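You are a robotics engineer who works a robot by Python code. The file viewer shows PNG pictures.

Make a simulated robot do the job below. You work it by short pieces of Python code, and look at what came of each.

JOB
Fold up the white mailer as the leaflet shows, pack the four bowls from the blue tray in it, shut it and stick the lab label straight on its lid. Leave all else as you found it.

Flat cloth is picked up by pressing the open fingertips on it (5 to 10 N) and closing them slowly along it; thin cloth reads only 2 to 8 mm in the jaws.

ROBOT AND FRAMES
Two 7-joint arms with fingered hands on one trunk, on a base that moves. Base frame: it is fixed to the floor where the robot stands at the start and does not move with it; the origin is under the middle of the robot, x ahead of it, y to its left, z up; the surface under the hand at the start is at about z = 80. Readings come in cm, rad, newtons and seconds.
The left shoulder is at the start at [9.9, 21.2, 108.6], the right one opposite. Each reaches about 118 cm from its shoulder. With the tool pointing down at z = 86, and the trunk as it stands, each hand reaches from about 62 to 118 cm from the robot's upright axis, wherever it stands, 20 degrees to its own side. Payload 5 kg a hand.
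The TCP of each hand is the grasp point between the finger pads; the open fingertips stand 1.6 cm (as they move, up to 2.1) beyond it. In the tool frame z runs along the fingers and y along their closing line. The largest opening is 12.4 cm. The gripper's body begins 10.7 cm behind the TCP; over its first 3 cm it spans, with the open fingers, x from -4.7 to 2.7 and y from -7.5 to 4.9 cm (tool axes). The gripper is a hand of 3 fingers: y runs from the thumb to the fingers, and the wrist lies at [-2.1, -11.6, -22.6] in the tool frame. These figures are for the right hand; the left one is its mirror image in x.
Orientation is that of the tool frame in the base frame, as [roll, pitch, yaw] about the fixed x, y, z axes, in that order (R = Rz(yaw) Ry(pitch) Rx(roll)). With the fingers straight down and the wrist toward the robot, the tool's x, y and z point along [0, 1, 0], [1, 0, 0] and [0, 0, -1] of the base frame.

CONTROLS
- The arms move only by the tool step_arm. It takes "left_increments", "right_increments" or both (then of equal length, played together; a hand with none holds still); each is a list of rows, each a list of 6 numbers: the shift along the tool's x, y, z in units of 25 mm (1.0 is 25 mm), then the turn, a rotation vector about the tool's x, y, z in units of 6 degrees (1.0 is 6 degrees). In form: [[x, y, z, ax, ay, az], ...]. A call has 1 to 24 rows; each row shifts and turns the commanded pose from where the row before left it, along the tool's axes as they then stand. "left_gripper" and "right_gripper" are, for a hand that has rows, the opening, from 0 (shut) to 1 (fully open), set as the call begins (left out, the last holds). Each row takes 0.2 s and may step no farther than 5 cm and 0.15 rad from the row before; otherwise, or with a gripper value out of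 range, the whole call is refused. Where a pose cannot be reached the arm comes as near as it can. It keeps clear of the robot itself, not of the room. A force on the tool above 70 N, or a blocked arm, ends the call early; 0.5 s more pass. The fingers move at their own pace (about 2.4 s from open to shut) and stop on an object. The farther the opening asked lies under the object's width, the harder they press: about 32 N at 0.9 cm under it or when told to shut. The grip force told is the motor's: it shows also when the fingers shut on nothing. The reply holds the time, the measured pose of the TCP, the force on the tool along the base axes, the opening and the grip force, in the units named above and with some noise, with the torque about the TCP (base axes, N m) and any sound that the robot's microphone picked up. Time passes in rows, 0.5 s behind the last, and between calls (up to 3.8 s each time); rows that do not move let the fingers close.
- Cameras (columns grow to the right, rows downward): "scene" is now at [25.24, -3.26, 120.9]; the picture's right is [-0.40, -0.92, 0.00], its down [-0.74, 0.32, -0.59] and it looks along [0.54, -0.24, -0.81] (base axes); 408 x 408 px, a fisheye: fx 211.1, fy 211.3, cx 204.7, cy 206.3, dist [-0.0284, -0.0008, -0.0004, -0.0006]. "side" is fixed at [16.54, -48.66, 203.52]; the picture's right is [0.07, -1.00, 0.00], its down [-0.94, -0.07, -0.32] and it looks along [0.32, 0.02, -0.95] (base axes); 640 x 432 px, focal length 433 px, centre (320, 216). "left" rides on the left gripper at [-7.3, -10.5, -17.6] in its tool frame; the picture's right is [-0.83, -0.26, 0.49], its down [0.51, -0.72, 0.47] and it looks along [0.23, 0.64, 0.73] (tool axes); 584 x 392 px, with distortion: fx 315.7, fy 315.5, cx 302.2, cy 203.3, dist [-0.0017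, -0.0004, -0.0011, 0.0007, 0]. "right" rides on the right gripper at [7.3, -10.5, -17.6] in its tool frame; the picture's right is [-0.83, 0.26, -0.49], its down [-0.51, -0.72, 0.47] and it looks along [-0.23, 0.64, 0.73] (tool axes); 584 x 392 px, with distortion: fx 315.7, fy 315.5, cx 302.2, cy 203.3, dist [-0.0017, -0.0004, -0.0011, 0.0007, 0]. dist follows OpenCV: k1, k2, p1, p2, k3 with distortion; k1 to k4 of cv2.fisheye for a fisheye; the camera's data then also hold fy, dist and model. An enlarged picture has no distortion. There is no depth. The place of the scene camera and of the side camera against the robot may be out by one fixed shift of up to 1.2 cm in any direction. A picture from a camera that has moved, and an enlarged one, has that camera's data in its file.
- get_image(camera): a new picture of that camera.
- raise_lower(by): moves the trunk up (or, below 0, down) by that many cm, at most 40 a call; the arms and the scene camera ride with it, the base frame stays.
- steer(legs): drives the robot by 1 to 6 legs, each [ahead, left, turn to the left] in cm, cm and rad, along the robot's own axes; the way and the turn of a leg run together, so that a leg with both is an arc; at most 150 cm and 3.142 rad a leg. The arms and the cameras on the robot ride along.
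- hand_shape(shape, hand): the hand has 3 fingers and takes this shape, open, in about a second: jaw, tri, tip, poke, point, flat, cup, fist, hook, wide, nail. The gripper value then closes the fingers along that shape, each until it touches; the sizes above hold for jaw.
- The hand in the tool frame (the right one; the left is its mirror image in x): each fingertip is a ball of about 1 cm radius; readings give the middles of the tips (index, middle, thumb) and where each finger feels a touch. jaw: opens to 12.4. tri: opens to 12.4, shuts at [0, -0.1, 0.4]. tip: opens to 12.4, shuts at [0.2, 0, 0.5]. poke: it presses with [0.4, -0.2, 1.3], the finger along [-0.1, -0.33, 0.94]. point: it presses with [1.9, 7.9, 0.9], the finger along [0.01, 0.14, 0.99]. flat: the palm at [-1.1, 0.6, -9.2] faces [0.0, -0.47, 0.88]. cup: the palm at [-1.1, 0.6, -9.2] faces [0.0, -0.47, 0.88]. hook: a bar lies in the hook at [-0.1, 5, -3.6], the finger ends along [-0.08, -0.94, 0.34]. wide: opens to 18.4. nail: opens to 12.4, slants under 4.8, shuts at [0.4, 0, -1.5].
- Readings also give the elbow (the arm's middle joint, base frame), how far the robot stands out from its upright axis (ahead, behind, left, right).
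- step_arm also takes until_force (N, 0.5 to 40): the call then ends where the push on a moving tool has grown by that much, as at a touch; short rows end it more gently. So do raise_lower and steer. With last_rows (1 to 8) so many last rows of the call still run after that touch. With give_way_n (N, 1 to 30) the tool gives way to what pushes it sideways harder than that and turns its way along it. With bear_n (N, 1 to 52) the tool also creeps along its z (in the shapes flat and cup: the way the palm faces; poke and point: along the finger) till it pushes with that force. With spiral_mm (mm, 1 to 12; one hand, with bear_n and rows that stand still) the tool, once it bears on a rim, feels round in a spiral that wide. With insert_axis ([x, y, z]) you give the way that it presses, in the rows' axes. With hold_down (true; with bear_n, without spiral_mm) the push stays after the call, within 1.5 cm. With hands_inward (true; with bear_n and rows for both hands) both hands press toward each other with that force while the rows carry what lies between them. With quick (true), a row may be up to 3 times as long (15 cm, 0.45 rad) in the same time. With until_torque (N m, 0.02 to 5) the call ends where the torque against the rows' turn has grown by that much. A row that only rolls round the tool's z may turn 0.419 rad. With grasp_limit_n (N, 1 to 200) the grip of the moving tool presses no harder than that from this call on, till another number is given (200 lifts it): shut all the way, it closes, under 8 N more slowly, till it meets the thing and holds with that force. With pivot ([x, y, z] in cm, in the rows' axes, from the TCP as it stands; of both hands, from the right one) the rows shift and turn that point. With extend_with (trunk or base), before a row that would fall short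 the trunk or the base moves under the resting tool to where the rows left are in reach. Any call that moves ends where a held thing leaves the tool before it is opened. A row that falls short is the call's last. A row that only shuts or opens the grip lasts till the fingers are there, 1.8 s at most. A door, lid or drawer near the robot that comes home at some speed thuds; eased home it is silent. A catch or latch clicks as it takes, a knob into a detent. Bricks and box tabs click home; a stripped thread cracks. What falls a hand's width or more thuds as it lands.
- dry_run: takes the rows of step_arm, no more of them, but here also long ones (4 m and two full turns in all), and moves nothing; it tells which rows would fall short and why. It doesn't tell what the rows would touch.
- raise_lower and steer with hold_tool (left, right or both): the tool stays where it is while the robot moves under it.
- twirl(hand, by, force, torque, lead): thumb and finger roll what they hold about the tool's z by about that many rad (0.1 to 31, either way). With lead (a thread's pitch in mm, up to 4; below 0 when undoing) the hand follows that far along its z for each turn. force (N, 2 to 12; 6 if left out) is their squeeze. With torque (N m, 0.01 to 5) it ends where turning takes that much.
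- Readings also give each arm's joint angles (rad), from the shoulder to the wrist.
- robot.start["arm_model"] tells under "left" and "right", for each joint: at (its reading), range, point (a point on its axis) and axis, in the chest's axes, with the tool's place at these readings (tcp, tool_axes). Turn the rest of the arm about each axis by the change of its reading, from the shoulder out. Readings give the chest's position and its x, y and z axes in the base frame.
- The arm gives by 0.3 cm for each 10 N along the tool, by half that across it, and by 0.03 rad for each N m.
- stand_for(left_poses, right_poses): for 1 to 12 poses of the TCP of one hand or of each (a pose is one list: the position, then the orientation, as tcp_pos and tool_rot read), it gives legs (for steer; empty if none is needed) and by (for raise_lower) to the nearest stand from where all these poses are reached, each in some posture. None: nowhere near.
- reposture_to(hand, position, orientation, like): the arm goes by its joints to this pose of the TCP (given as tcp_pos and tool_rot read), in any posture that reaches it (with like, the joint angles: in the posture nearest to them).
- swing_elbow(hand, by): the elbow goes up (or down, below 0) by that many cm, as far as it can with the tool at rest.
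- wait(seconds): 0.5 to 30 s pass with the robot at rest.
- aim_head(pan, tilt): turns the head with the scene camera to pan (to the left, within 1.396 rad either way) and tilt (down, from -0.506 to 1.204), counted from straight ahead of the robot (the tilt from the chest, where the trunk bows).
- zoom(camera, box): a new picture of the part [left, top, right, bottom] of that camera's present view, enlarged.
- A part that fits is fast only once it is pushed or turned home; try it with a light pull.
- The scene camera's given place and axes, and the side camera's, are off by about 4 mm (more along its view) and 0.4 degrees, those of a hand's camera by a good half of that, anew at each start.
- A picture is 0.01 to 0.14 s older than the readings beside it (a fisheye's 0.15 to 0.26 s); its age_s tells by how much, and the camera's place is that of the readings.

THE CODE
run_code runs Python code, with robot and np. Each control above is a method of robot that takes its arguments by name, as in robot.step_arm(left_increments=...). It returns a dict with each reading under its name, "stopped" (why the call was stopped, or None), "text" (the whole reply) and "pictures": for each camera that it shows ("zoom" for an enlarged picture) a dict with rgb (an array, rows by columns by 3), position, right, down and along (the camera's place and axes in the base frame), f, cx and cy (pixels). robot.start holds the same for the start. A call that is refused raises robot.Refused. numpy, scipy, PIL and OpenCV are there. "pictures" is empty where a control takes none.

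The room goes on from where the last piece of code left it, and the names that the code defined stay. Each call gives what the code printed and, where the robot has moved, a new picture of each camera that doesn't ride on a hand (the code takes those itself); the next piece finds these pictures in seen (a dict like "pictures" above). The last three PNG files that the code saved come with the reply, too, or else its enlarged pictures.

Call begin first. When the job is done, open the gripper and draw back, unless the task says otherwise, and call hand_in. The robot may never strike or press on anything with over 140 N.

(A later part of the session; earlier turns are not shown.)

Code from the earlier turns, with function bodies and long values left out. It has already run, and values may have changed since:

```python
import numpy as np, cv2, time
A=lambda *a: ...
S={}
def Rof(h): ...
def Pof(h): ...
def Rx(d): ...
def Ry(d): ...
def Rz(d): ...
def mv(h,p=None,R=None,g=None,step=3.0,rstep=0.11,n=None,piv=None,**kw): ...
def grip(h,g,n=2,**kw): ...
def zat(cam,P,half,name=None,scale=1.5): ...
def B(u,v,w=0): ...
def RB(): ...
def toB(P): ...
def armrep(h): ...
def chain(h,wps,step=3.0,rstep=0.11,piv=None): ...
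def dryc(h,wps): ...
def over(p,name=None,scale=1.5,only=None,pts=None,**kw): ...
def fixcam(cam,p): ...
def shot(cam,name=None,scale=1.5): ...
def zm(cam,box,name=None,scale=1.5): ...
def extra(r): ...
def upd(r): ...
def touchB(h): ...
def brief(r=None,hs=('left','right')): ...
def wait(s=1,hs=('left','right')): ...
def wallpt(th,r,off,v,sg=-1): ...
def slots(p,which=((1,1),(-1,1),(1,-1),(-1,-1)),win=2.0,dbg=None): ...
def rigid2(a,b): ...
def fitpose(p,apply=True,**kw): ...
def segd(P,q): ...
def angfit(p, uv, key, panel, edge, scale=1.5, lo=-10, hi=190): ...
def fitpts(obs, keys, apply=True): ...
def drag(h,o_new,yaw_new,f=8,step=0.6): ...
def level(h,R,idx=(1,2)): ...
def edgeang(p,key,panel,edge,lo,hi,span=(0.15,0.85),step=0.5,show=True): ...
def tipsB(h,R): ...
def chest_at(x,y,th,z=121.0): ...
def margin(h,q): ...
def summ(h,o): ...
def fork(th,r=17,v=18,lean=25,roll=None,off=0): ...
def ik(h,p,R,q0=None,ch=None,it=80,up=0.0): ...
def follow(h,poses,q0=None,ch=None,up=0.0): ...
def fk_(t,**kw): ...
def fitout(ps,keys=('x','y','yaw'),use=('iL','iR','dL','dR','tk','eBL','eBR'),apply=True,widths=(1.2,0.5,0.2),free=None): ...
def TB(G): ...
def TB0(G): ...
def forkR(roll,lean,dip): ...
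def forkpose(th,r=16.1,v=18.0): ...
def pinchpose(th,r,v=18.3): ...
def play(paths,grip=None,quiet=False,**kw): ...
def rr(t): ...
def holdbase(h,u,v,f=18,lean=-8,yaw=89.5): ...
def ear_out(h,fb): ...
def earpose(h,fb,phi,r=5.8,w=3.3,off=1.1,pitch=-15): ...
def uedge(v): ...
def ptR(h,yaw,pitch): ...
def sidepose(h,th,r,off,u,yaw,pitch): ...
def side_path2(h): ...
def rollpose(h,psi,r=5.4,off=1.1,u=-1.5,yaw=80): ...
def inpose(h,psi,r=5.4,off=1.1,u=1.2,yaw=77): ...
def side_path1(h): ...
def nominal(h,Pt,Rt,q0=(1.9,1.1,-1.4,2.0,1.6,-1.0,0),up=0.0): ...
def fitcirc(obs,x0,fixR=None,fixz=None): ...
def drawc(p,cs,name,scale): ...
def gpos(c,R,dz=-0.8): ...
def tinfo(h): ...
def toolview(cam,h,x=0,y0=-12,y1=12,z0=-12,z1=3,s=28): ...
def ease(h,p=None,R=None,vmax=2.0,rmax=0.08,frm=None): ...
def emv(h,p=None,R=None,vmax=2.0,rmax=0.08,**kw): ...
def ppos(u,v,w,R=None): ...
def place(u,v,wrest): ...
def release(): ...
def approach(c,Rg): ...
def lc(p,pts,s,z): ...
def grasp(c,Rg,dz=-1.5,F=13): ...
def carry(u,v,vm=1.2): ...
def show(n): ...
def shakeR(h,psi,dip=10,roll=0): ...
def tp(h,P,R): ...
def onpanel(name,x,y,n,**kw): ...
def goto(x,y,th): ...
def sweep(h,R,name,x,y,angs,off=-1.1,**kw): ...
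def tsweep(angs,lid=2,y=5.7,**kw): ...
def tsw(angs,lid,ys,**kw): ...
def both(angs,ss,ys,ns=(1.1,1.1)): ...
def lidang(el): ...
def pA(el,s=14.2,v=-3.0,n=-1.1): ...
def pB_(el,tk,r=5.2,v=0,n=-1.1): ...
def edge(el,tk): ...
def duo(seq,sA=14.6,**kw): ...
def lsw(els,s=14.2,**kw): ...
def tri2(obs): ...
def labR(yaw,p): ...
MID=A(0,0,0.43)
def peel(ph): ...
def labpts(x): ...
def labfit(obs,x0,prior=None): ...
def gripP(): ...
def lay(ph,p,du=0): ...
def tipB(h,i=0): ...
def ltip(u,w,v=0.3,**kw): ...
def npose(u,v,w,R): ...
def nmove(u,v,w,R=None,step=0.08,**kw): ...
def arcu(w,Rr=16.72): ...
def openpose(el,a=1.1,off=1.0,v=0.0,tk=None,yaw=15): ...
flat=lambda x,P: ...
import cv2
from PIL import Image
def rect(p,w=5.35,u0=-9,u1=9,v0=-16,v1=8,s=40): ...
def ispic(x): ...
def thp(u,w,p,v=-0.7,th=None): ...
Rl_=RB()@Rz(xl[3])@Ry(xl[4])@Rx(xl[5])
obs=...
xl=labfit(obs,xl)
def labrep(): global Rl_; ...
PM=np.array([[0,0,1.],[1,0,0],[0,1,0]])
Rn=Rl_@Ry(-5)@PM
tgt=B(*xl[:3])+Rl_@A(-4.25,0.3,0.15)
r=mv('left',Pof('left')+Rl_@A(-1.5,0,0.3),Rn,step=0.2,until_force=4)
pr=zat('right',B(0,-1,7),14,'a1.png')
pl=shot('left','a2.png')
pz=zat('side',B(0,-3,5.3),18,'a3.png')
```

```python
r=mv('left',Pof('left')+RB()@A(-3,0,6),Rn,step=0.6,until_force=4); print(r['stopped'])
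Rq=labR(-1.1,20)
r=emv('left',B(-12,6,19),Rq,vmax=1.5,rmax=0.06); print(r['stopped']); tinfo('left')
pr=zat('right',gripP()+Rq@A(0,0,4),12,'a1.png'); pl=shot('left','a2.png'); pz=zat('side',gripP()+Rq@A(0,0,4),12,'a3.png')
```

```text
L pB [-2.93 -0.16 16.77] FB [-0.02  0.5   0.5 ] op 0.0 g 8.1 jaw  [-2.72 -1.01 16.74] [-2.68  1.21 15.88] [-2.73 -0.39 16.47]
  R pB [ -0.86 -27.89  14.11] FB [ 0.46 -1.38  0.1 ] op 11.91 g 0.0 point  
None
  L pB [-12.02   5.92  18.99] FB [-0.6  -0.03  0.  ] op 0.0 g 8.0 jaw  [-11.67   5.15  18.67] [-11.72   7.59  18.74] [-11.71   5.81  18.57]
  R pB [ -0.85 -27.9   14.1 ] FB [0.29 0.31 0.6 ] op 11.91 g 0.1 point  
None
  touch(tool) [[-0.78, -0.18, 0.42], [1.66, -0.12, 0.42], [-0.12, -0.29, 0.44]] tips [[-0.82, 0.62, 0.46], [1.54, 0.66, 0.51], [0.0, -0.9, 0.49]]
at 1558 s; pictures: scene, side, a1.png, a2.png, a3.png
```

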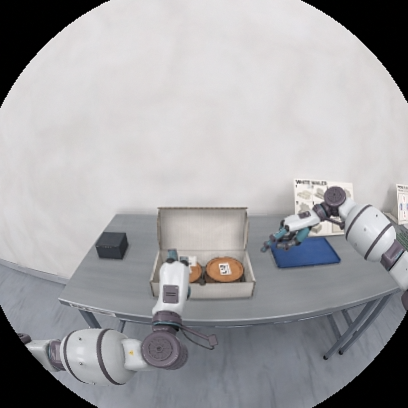

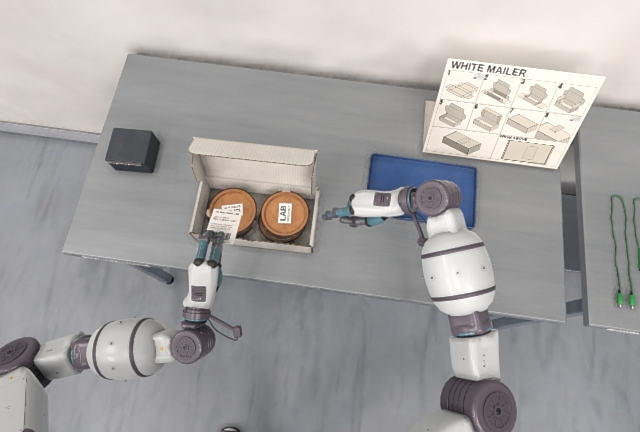

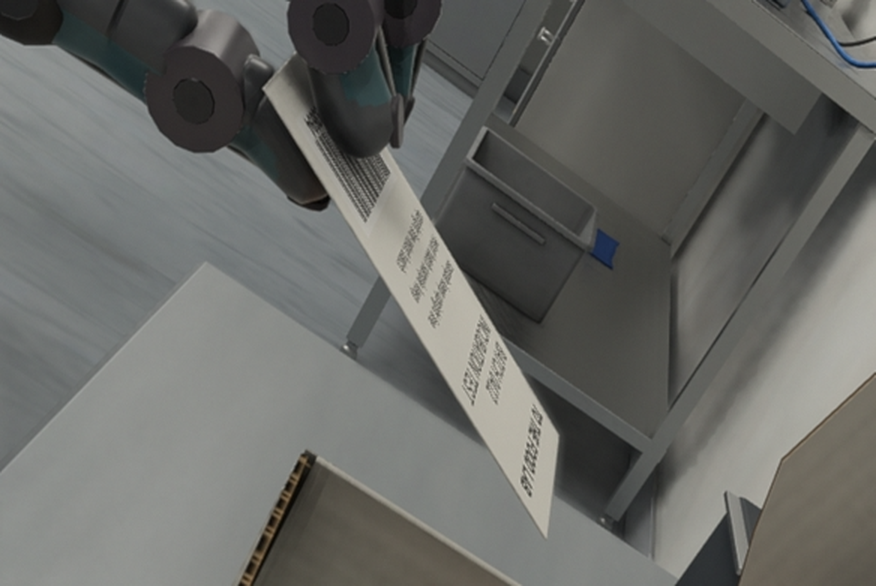

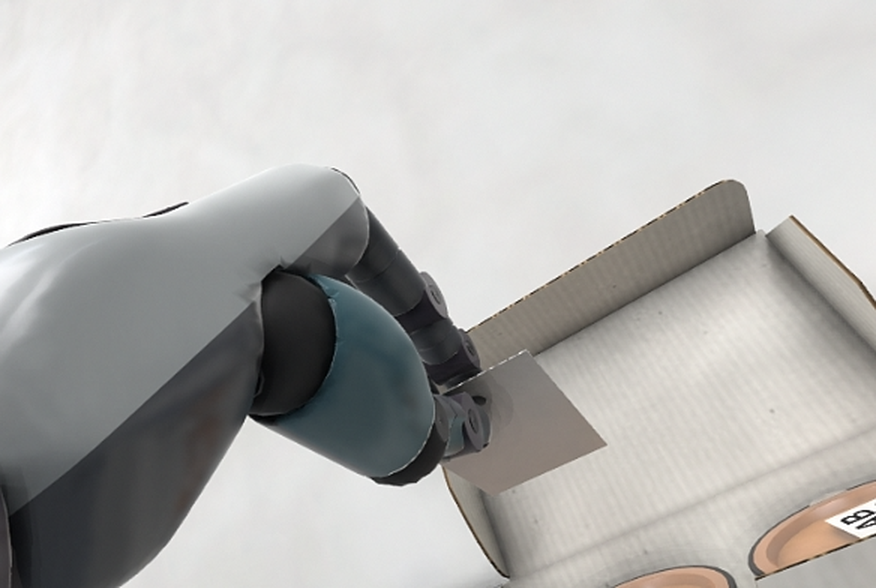

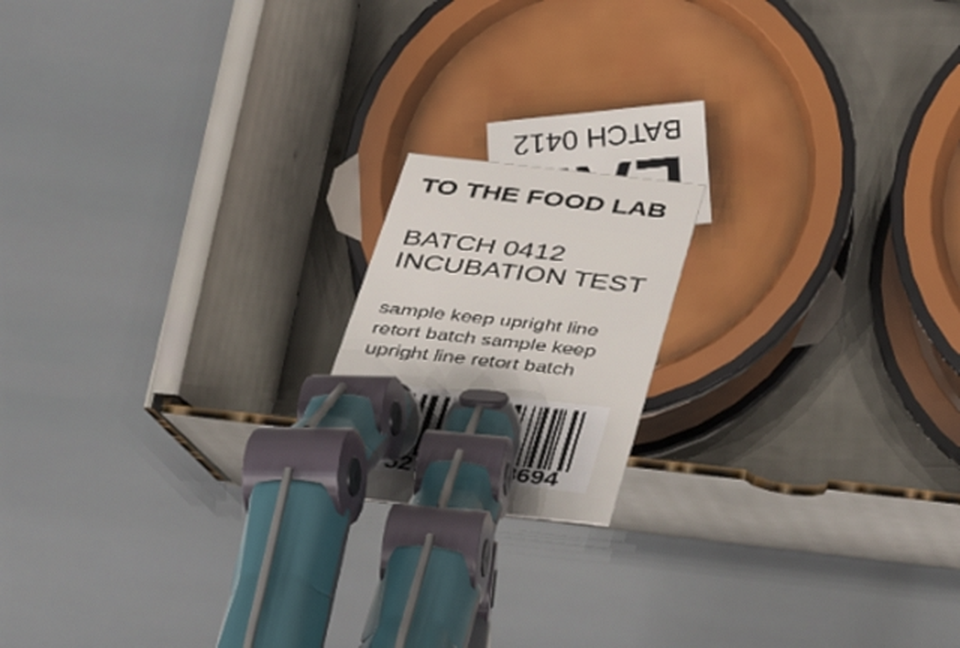

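```python
obs=[(pz,1.5,'FL',408,153,1),(pz,1.5,'FR',704,185,1),(pz,1.5,'NR',609,527,1),(pz,1.5,('FL','NL'),331,372,1),(pr,1.5,'NL',295,54,0.7),(pr,1.5,'NR',262,88,0.7),(pr,1.5,'FL',560,433,0.7),(pr,1.5,'FR',546,538,0.7),(pl,1.5,'NR',528,349,1),(pl,1.5,'FR',607,445,1),(pl,1.5,'FL',497,494,1)]
xl=labfit(obs,[-7,6,17,0,25,0]); labrep()
LT={k:Rof('left').T@(v-Pof('left')) for k,v in labpts(xl).items()}; print({k:np.round(v,2) for k,v in LT.items()})
LRT=Rof('left').T@Rl_; LCT=Rof('left').T@(B(*xl[:3])-Pof('left'))
pdz=zat('side',A(71,12.4,87),14,'a1.png')
```

```text
label u,v,w,yaw,pitch,roll [-7.85  5.71 16.75  1.77 24.17  0.67] res [ 0.02  0.08  0.03 -0.04 -0.02  0.13 -0.09  0.19 -0.23 -0.08  0.19 -0.05  0.27  0.08  0.19 -0.08  0.03  0.01 -0.24 -0.25  0.09]
{'FL': array([-2.7 ,  9.69, 14.44]), 'FR': array([-2.5 ,  2.05, 14.36]), 'NR': array([-12.99,   1.73,  19.06]), 'NL': array([-13.19,   9.37,  19.15])}
tip 0 in label frame [-4.31 -0.47  0.99]
tip 1 in label frame [-4.25  1.89  1.01]
tip 2 in label frame [-4.17  0.34 -0.53]
MID [-4.29  0.35  0.36]
hand axes in label frame
 [[ 0.   -0.07  1.  ]
 [ 1.    0.01 -0.  ]
 [-0.01  1.    0.07]]
{'FL': array([ 3.5 , -1.01, 10.42]), 'FR': array([-4.14, -1.07, 10.43]), 'NR': array([-4.17, -0.29, -1.04]), 'NL': array([ 3.47, -0.24, -1.06])}
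at 1558 s; pictures: a1.png
```

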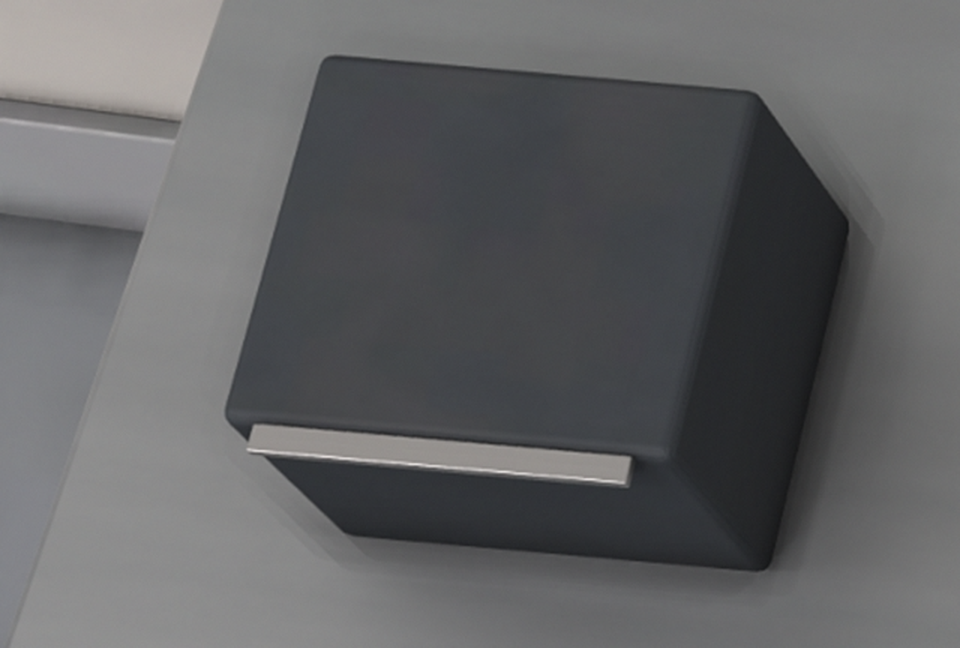

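```python
FET=(LT['FL']+LT['FR'])/2
RG=labR(-1.1,26)
FD=A(75.0,12.3,87.45)
def atfar(P,R): return (A(*P)-R@FET,R)
wl=[(A(50,8,99),labR(-1.1,24)),atfar(FD+[0,0,4],RG),atfar(FD+[0,0,0.8],RG)]
print(dryc('left',wl+[(A(65.4,12.6,88.3),RG)]))
for p_,R_ in wl:
    r=emv('left',p_,R_,vmax=2.5,rmax=0.06,quiet=True); print(r['stopped'])
brief(); armrep('left')
pl=shot('left','a2.png'); pz=zat('side',A(71,12.4,88),14,'a1.png')
```

```text
every row is in reach
left fingertips at the last pose, as now bent (base frame): [[66.1, 11.8, 88.8], [66.2, 14.2, 88.9], [65.3, 12.7, 87.4]]
None
None
None
  L pB [ 9.73 41.25 13.49] FB [ 0.69  0.33 -0.2 ] op 0.0 g 8.0 jaw  [10.   40.43 13.13] [10.07 42.79 13.18] [10.03 41.22 13.06]
  R pB [ -0.86 -27.9   14.12] FB [ 0.11 -0.3   1.3 ] op 11.91 g 0.1 point  
left q [ 1.21  1.09 -0.98  1.72 -0.96 -0.68  2.12] elbow [  3.17  36.7  102.05] wrist [40.95 15.32 93.18] fk err [0.1  0.02 0.14]
at 1566 s; pictures: scene, side, a2.png, a1.png
```

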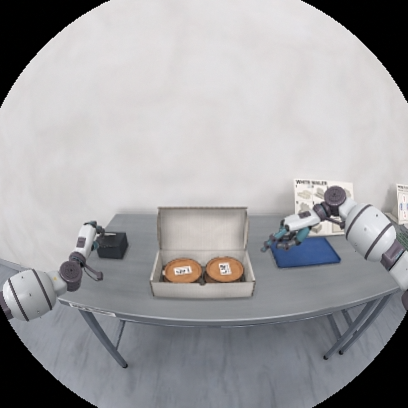

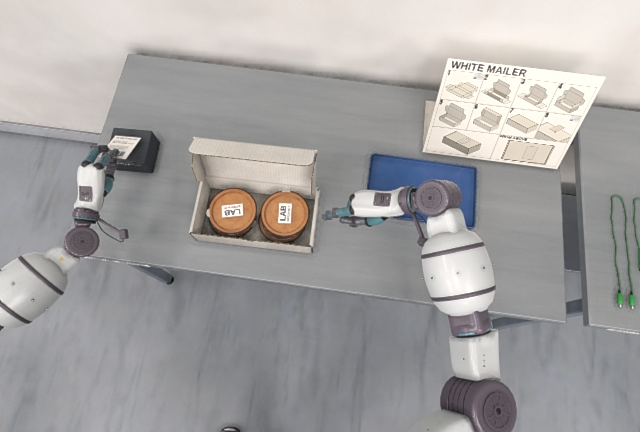

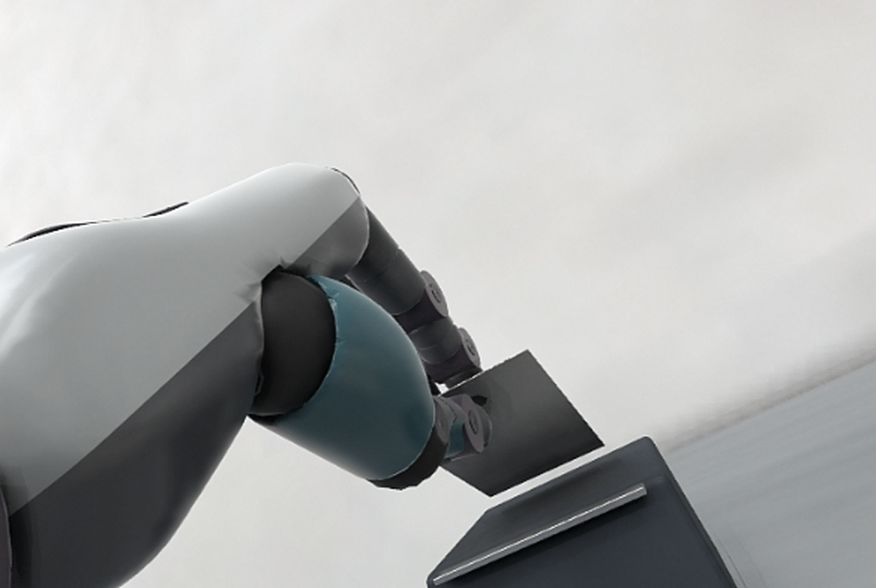

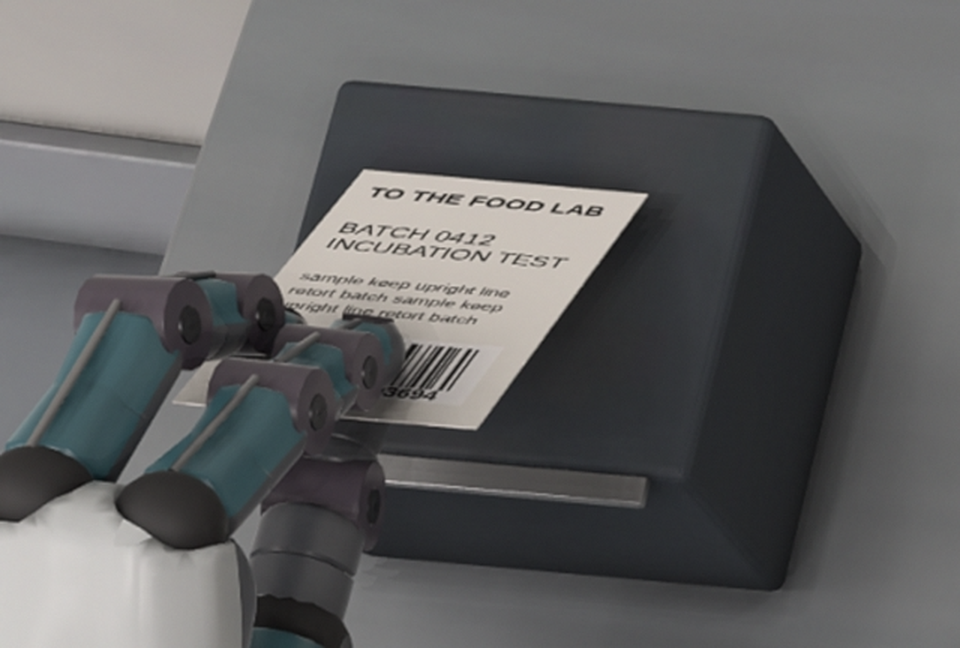

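```python
GT=A(0,-0.2,0.42)   # pinch point in tool
Lg=np.linalg.norm((FET-GT)[1:]); print(Lg)
def darc(ph,p=26):
    R=labR(-1.1,p); return (FD+Rz(-1.1)@A(-Lg*np.cos(np.radians(ph)),-FET[0],Lg*np.sin(np.radians(ph)))-R@GT,R)
r=play({'left':chain('left',[darc(30),darc(25,25),darc(20,25),darc(14,25)],step=0.3,rstep=0.02)},until_force=3); print(r['stopped']); tinfo('left')
pl=shot('left','a2.png'); pz=zat('side',A(71,12.4,88),14,'a1.png')
```

```text
10.040429595844294
  L pB [ 8.62 41.42 10.08] FB [-0.8  -0.04  0.5 ] op 0.0 g 8.1 jaw  [ 9.26 40.5   9.67] [ 9.11 42.92  9.68] [ 8.67 41.3   9.76]
  R pB [ -0.86 -27.89  14.11] FB [ 1.23 -0.55  0.1 ] op 11.91 g 0.0 point  
None
  touch(tool) [[-0.94, -0.11, 0.73], [1.49, -0.14, 0.66], [-0.12, -0.27, 0.18]] tips [[-0.91, 0.64, 0.59], [1.52, 0.72, 0.42], [-0.02, -1.09, 0.33]]
at 1570 s; pictures: scene, side, a2.png, a1.png
```

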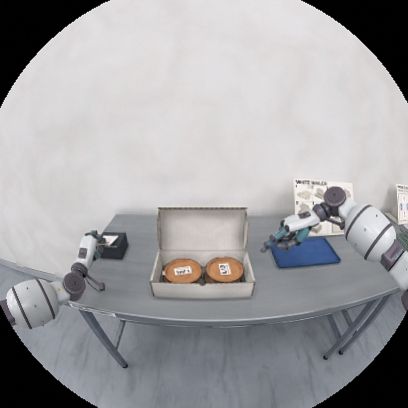

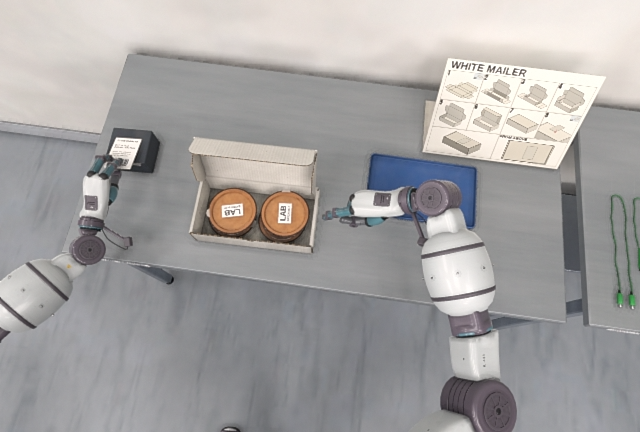

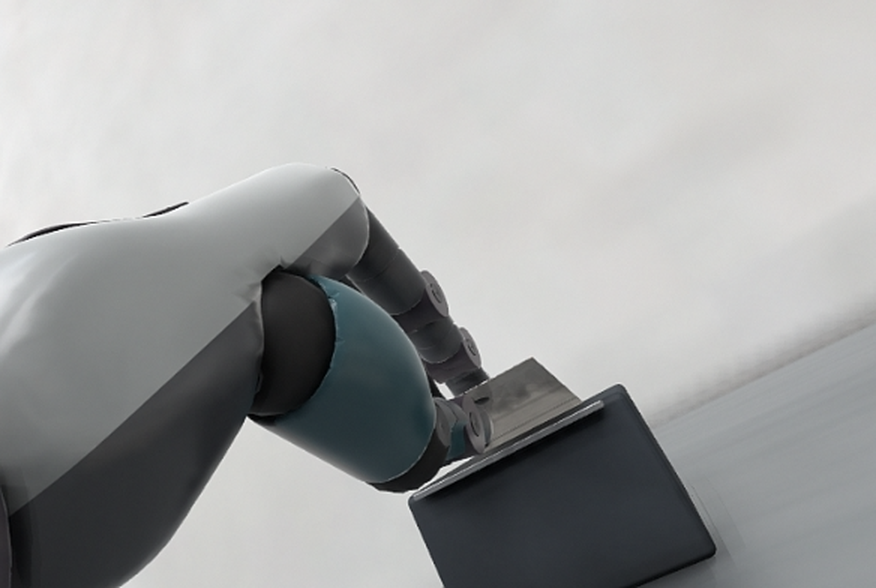

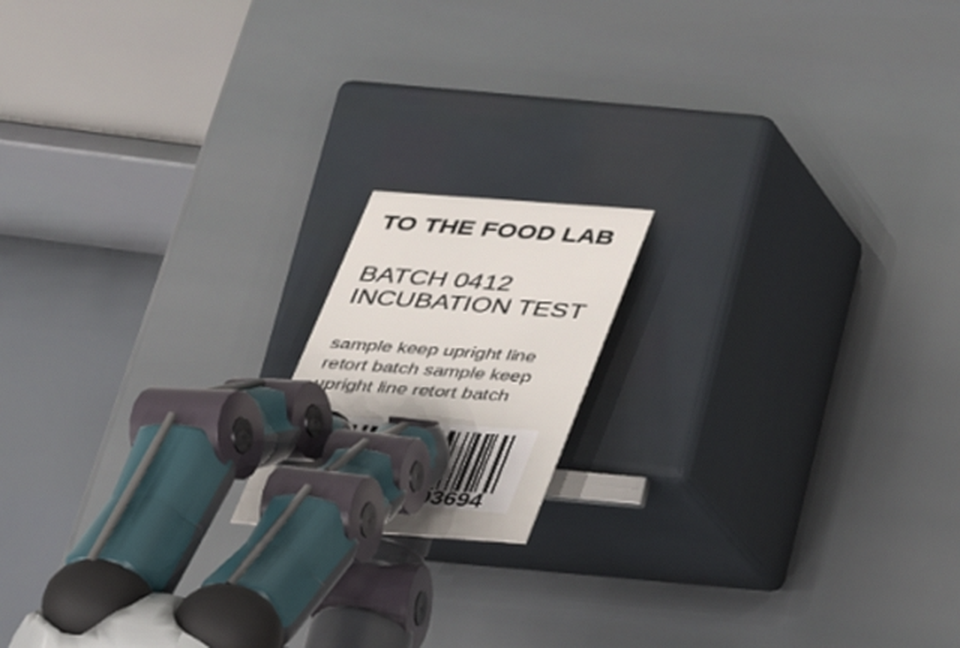

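```python
grip('left',0.08,n=4); print(tipB('left',2),Pof('left')+Rof('left')@A(*S['left_fingertips'][2]))
pa=zat('side',A(71,12.4,88),14,'a1.png')
r=mv('left',Pof('left')+Rz(-1.1)@A(-0.6,0,0),step=0.1,quiet=True); print(Pof('left')+Rof('left')@A(*S['left_fingertips'][2]))
pl=shot('left','a2.png'); pz=zat('side',A(71,12.4,88),14,'a3.png')
```

```text
L pB [ 8.64 41.42 10.08] FBm [0.02 0.11 0.07] op 1.06 g 0.1 jaw  
  R pB [ -0.86 -27.89  14.11] FBm [ 0.12 -0.03  0.09] op 11.91 g 0.0 point  
[ 8.28 41.44  8.53] [64.71 12.99 88.73]
[64.12 13.03 88.7 ]
at 1573 s; pictures: scene, side, a1.png, a2.png, a3.png
```

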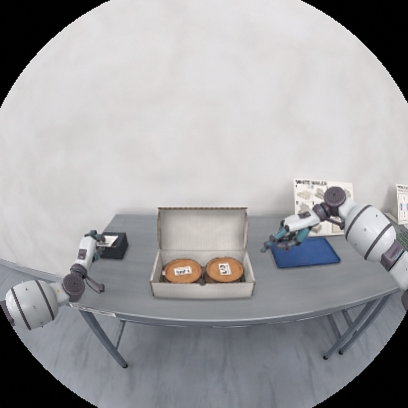

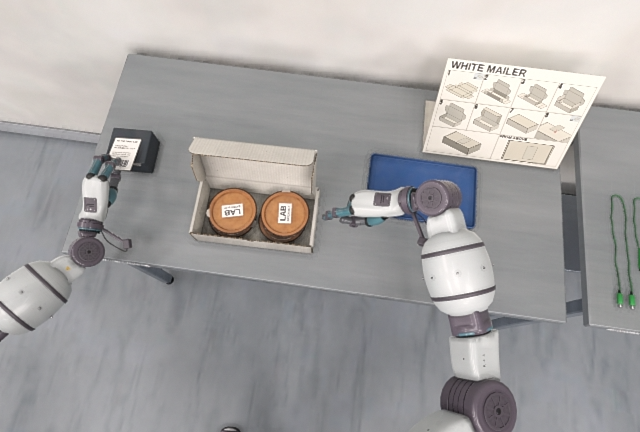

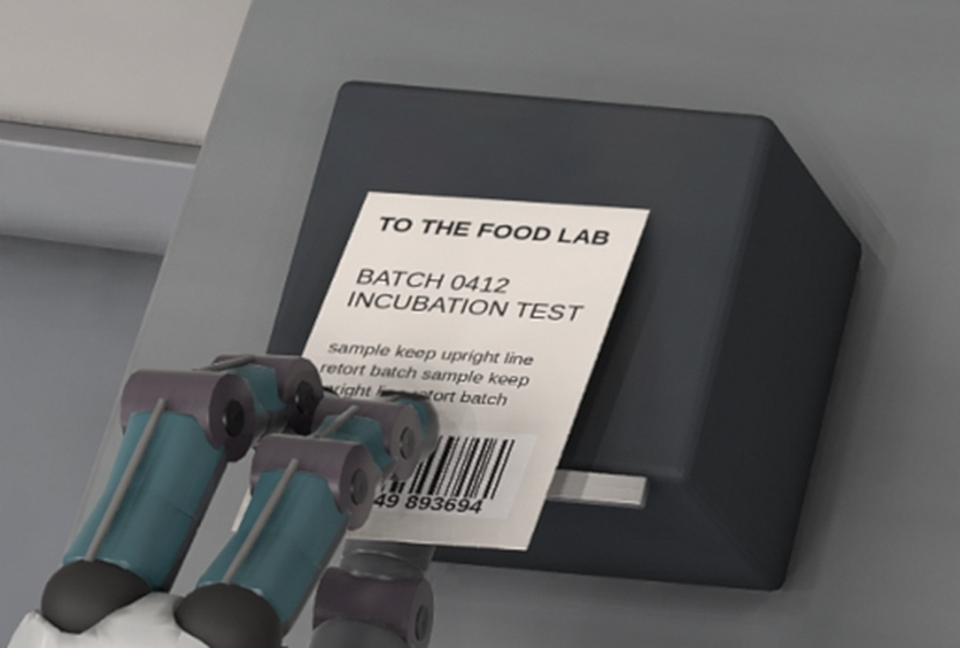

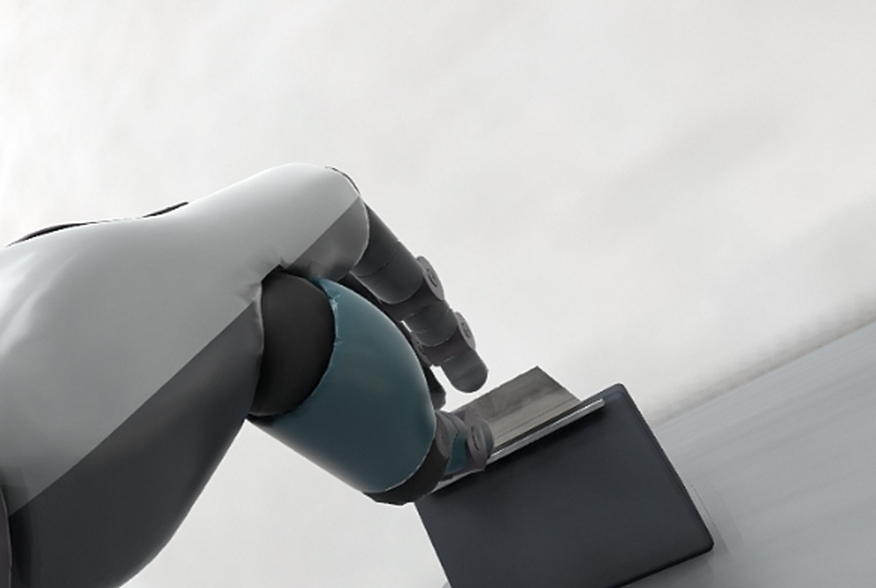

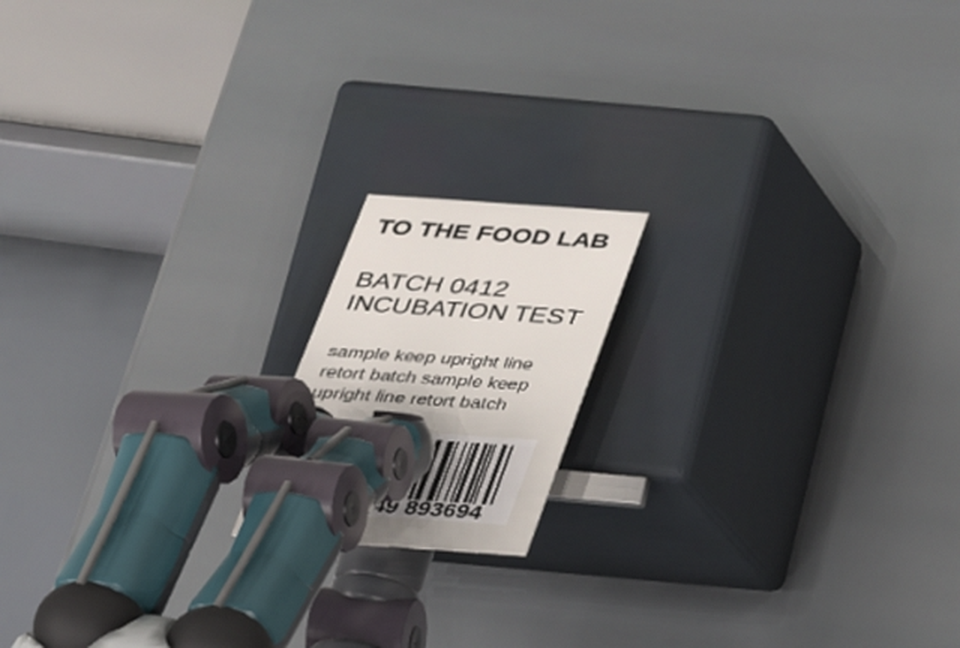

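```python
def thb(): return Pof('left')+Rof('left')@A(*S['left_fingertips'][2])
ims=[]
r=mv('left',Pof('left')+A(0,0,-0.15),step=0.05,quiet=True); print(thb())
for k in range(6):
    r=mv('left',Pof('left')+Rz(-1.1)@A(-0.35,0,0),step=0.05,quiet=True); print(np.round(thb(),2))
    q=zat('side',A(71,12.4,88),14); l=shot('left')
    ims.append(np.vstack([q['rgb'][90:410,130:470],cv2.resize(l['rgb'][215:345,270:440],(340,260),interpolation=cv2.INTER_CUBIC)]))
Image.fromarray(np.vstack([np.hstack(ims[:3]),np.hstack(ims[3:])])).save('a1.png')
pz=zat('side',A(71,12.4,88),14,'a3.png')
```

```text
[64.13 12.9  88.42]
[63.69 13.05 88.37]
[63.29 12.98 88.72]
[62.98 12.92 88.59]
[62.55 13.05 88.76]
[62.16 13.11 88.58]
[61.87 13.11 88.55]
at 1583 s; pictures: scene, side, a1.png, a3.png
```

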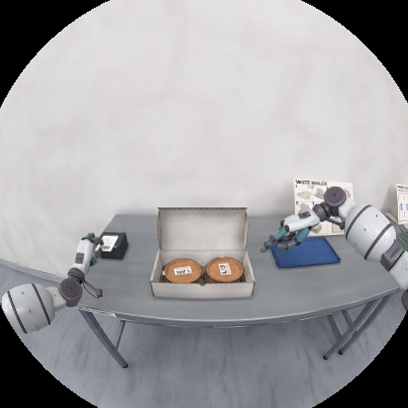

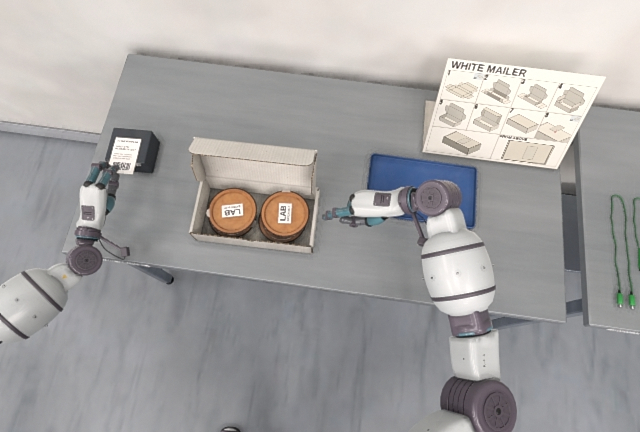

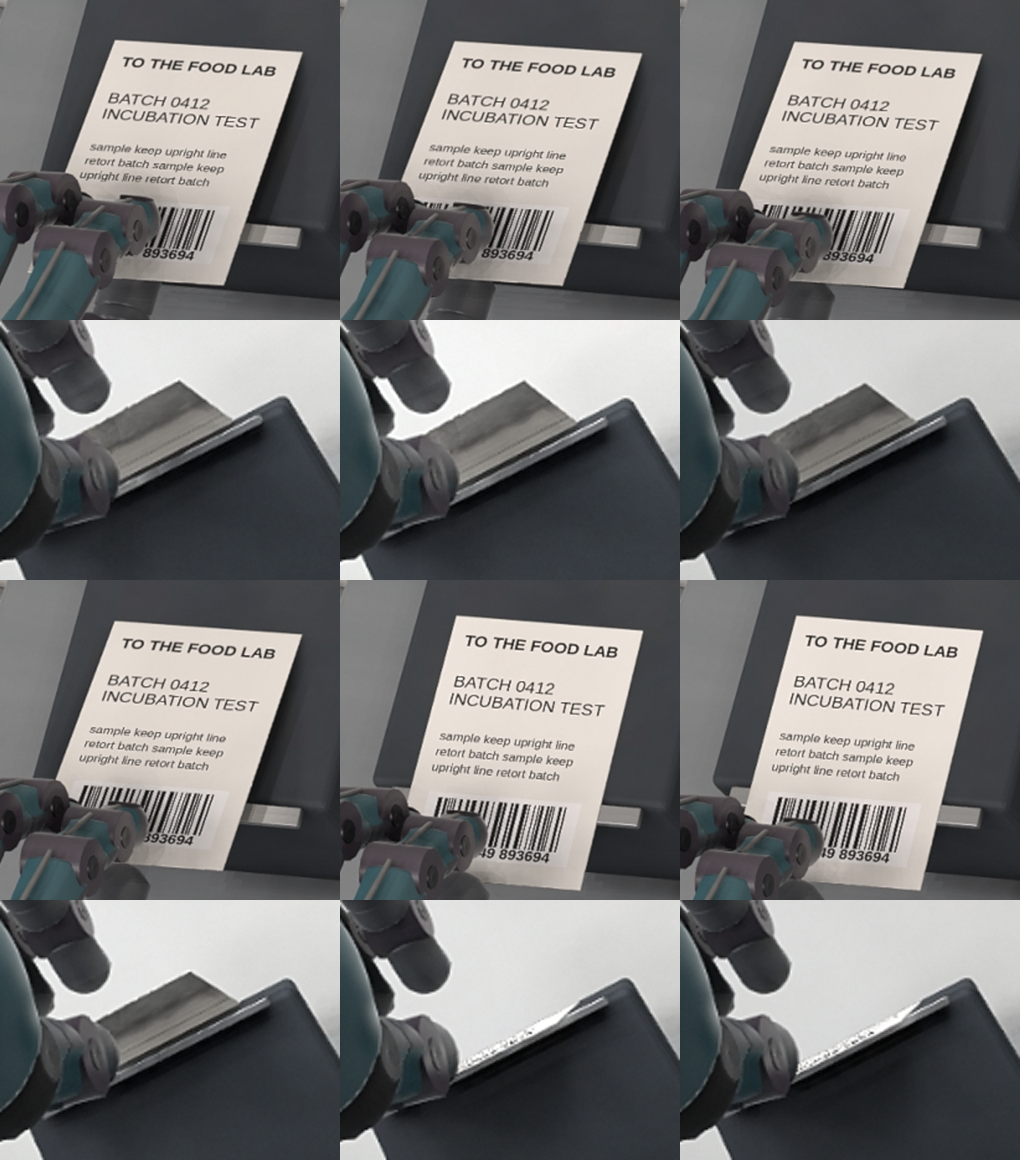

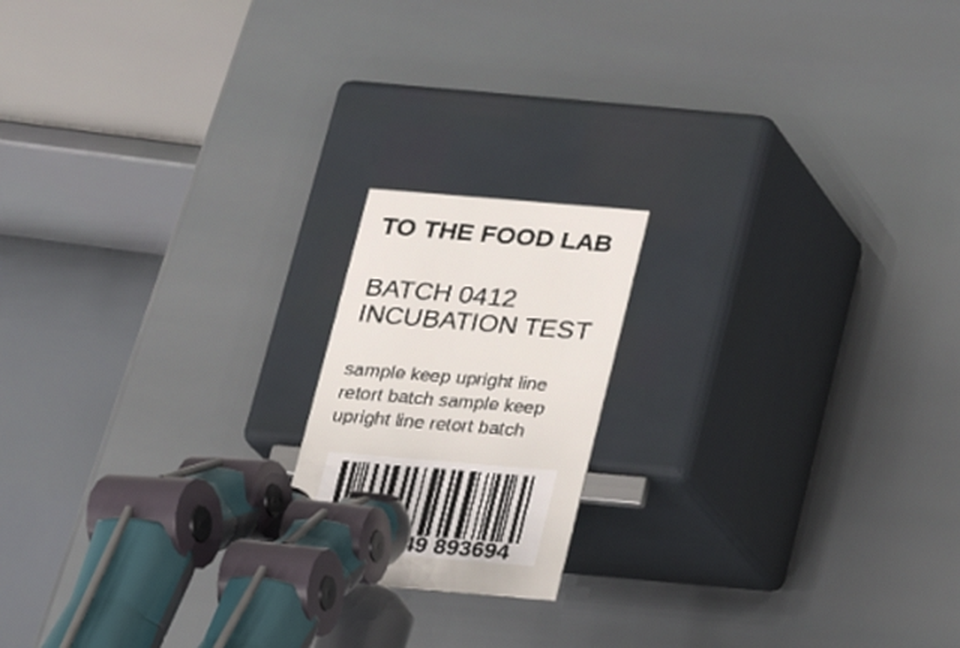

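```python
r=mv('left',Pof('left')+A(-4,0,1.5),step=0.8,quiet=True)
r=mv('left',A(52,8,99),labR(-15,45),step=2.5,quiet=True); print(r['stopped'])
pdl=zat('side',A(71,12.4,88),14,'a1.png')
pb1=zat('side',B(0,0,5.3),22); Image.fromarray(rect(pb1,u0=-11,u1=11,v0=-18,v1=18,s=27)).save('a2.png')
```

```text
None
at 1586 s; pictures: scene, side, a1.png, a2.png
```

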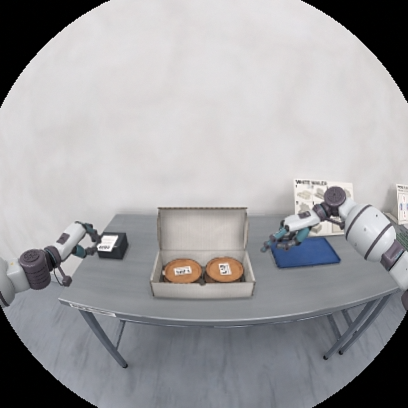

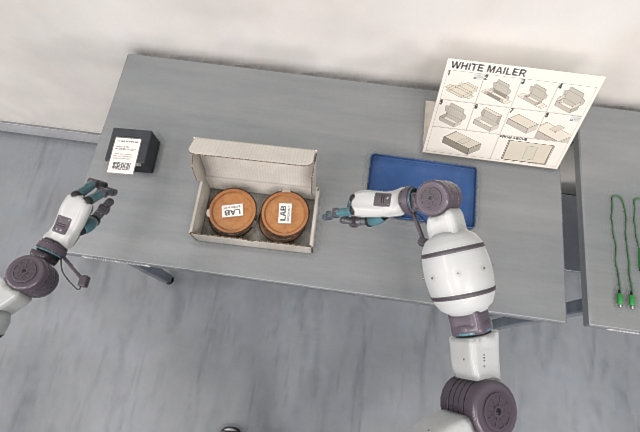

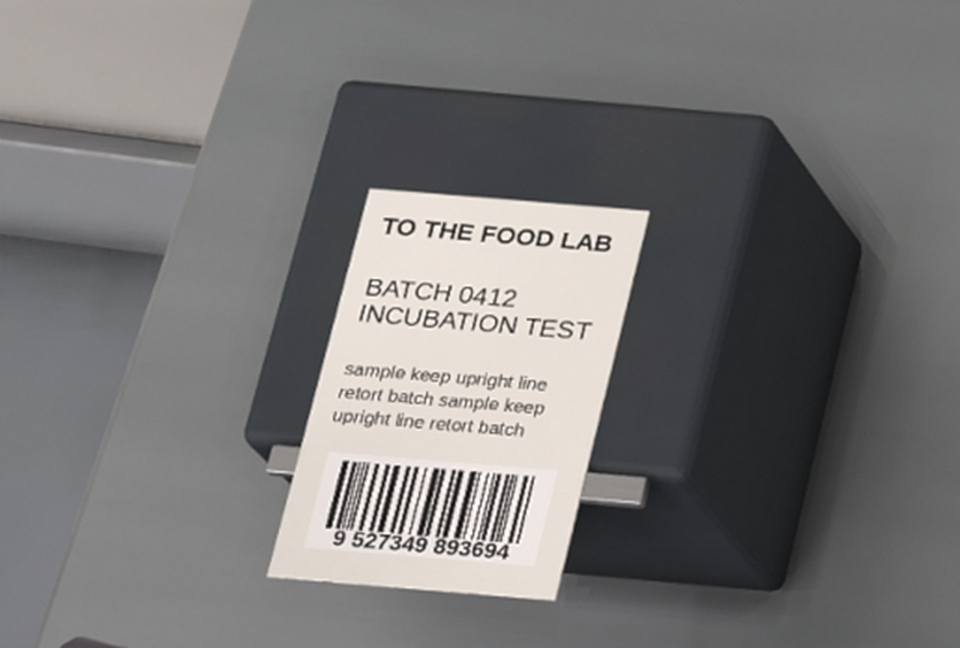

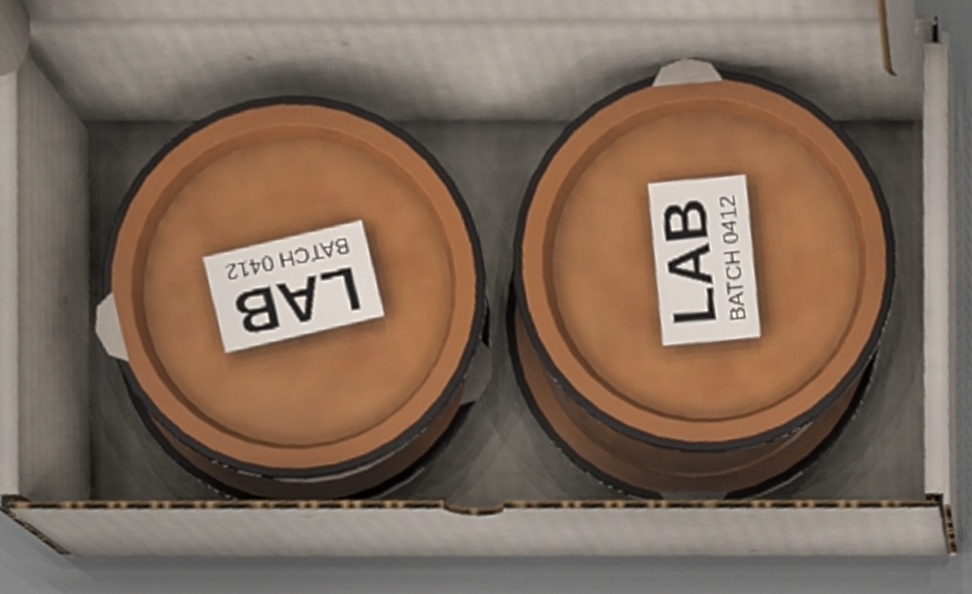

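```python
RH=ptR('right',85,-5)
r=play({'right':chain('right',[(tp('right',B(0.6,-8.0,12),RH),RH),(tp('right',B(0.6,-8.0,7.2),RH),RH)],step=2.0)},quiet=True); print(r['stopped'],tipB('right'))
r=mv('right',tp('right',B(0.6,-8.0,5.4),RH),RH,step=0.1,until_force=2.5); print(r['stopped'],tipB('right'))
wait(0.6,('right',))
```

```text
None [ 0.88 -7.68  7.19]
  > stopped in row 13 (right hand): the force on the tool changed by as much as was asked; the commanded pose now lies on the row's line, as far along as the tool got
  L pB [-4.22 35.95 18.75] FB [ 0.9  -0.06  1.1 ] op 1.06 g 0.0 jaw  
  R pB [  1.86 -15.87   5.44] FB [-0.87 -0.74  1.  ] op 0.0 g 0.1 point  [ 0.68 -8.    5.26] - -
stopped in row 13 (right hand): the force on the tool changed by as much as was asked; the commanded pose now lies on the row's line, as far along as the tool got [ 0.56 -7.93  6.08]
  R pB [  1.86 -15.86   5.44] FBm [-0.5  -0.01  0.37] op 11.91 g 0.1 point  [ 0.68 -8.05  5.27] - -
at 1592 s; pictures: scene, side
```

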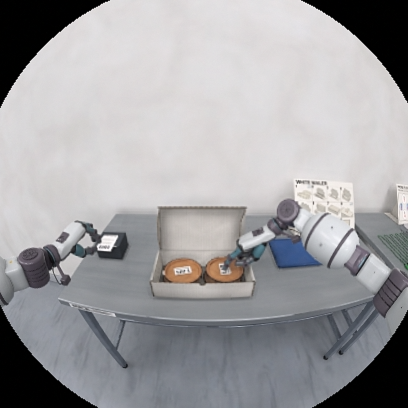

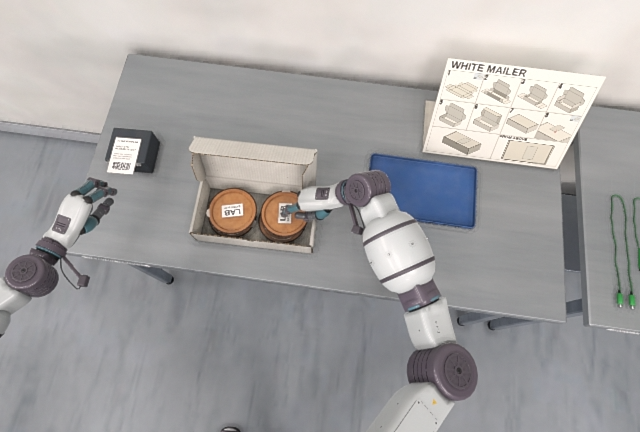

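```python
pz=zat('side',B(0,0,6),32); over(pz,'a1.png',only=['F','sL','sR','Bk'])
pr=shot('right','a2.png'); pl=shot('left','a3.png')
```

```text
at 1592 s; pictures: a1.png, a2.png, a3.png
```

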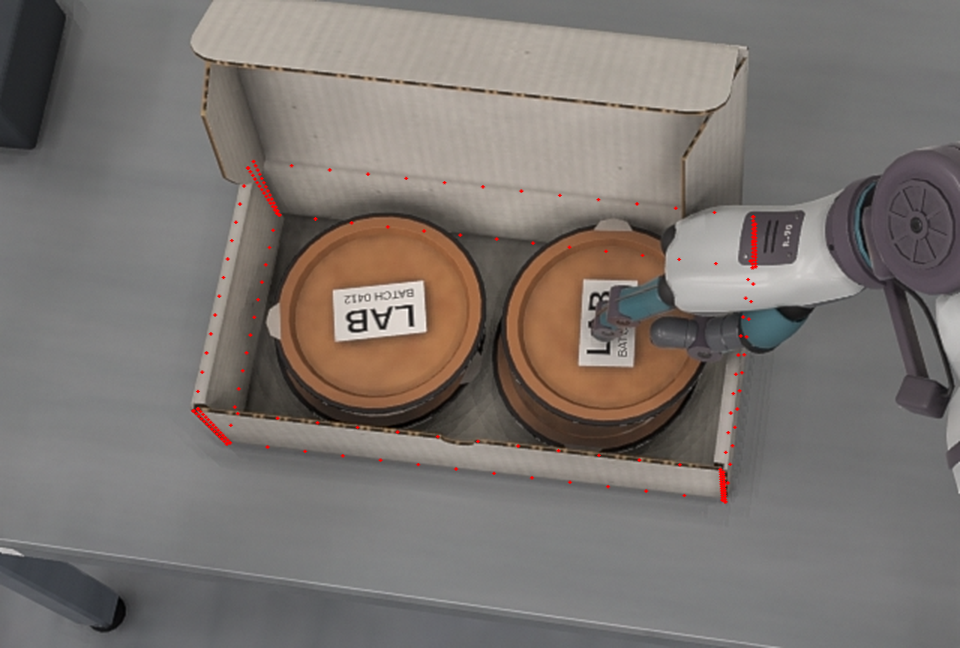

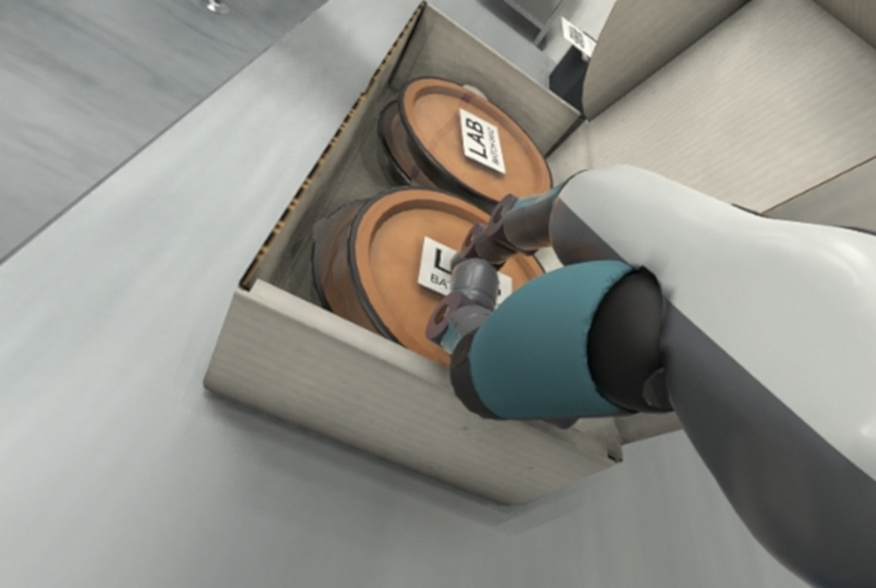

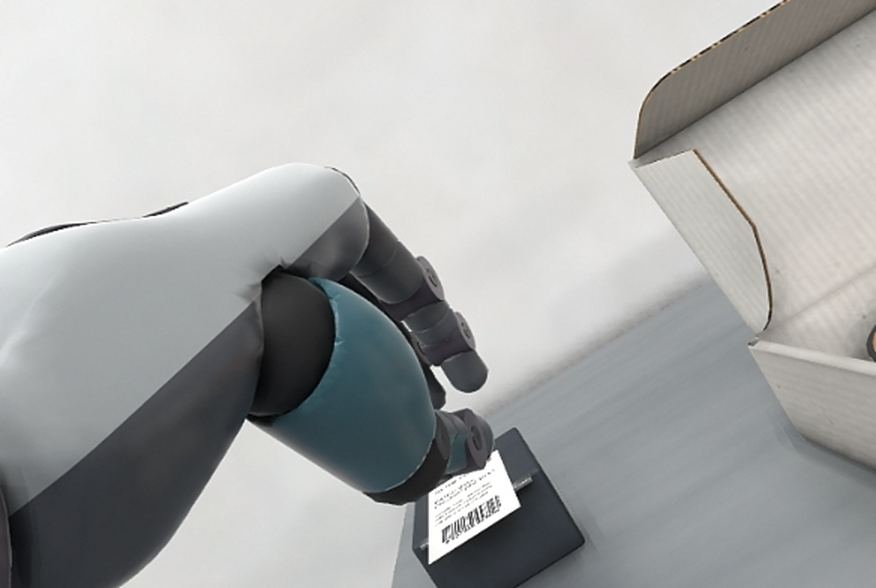

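```python
r=mv('right',Pof('right'),RH,n=4,bear_n=2.5); print(tipB('right'))
r=mv('right',Pof('right')+RB()@A(-1.25,0.35,0),RH,step=0.12,bear_n=2.5); print(r['stopped'],tipB('right'))
r=play({'right':chain('right',[(Pof('right')+A(0,0,1.5),RH),(tp('right',B(-4,-8,9.5),RH),RH),(tp('right',B(-5,-10,15),RH),RH),(tp('right',B(-5,-24,19),RH),RH)],step=1.5)},quiet=True); print(r['stopped'])
pz=zat('side',B(2,0,8),36,'a1.png')
pb1=zat('side',B(0,0,5.3),22); Image.fromarray(rect(pb1,u0=-11,u1=11,v0=-18,v1=18,s=27)).save('a2.png')
psc=zat('scene',B(4,0,12),30,'a3.png')
```

```text
L pB [-4.22 35.96 18.76] FB [-0.4   0.08  0.  ] op 1.06 g 0.0 jaw  
  R pB [  1.85 -15.86   5.43] FB [-0.13  0.59  1.4 ] op 11.91 g 0.0 point  [ 0.63 -8.08  5.28] - -
[ 0.57 -8.04  6.05]
  L pB [-4.22 35.96 18.75] FB [ 0.51 -0.18  0.2 ] op 1.06 g 0.0 jaw  
  R pB [  0.68 -15.51   5.43] FB [ 0.73 -0.57  3.  ] op 0.0 g 0.0 point  [-0.53 -7.71  5.37] - -
None [-0.6  -7.7   6.09]
None
at 1600 s; pictures: scene, side, a1.png, a2.png, a3.png
```

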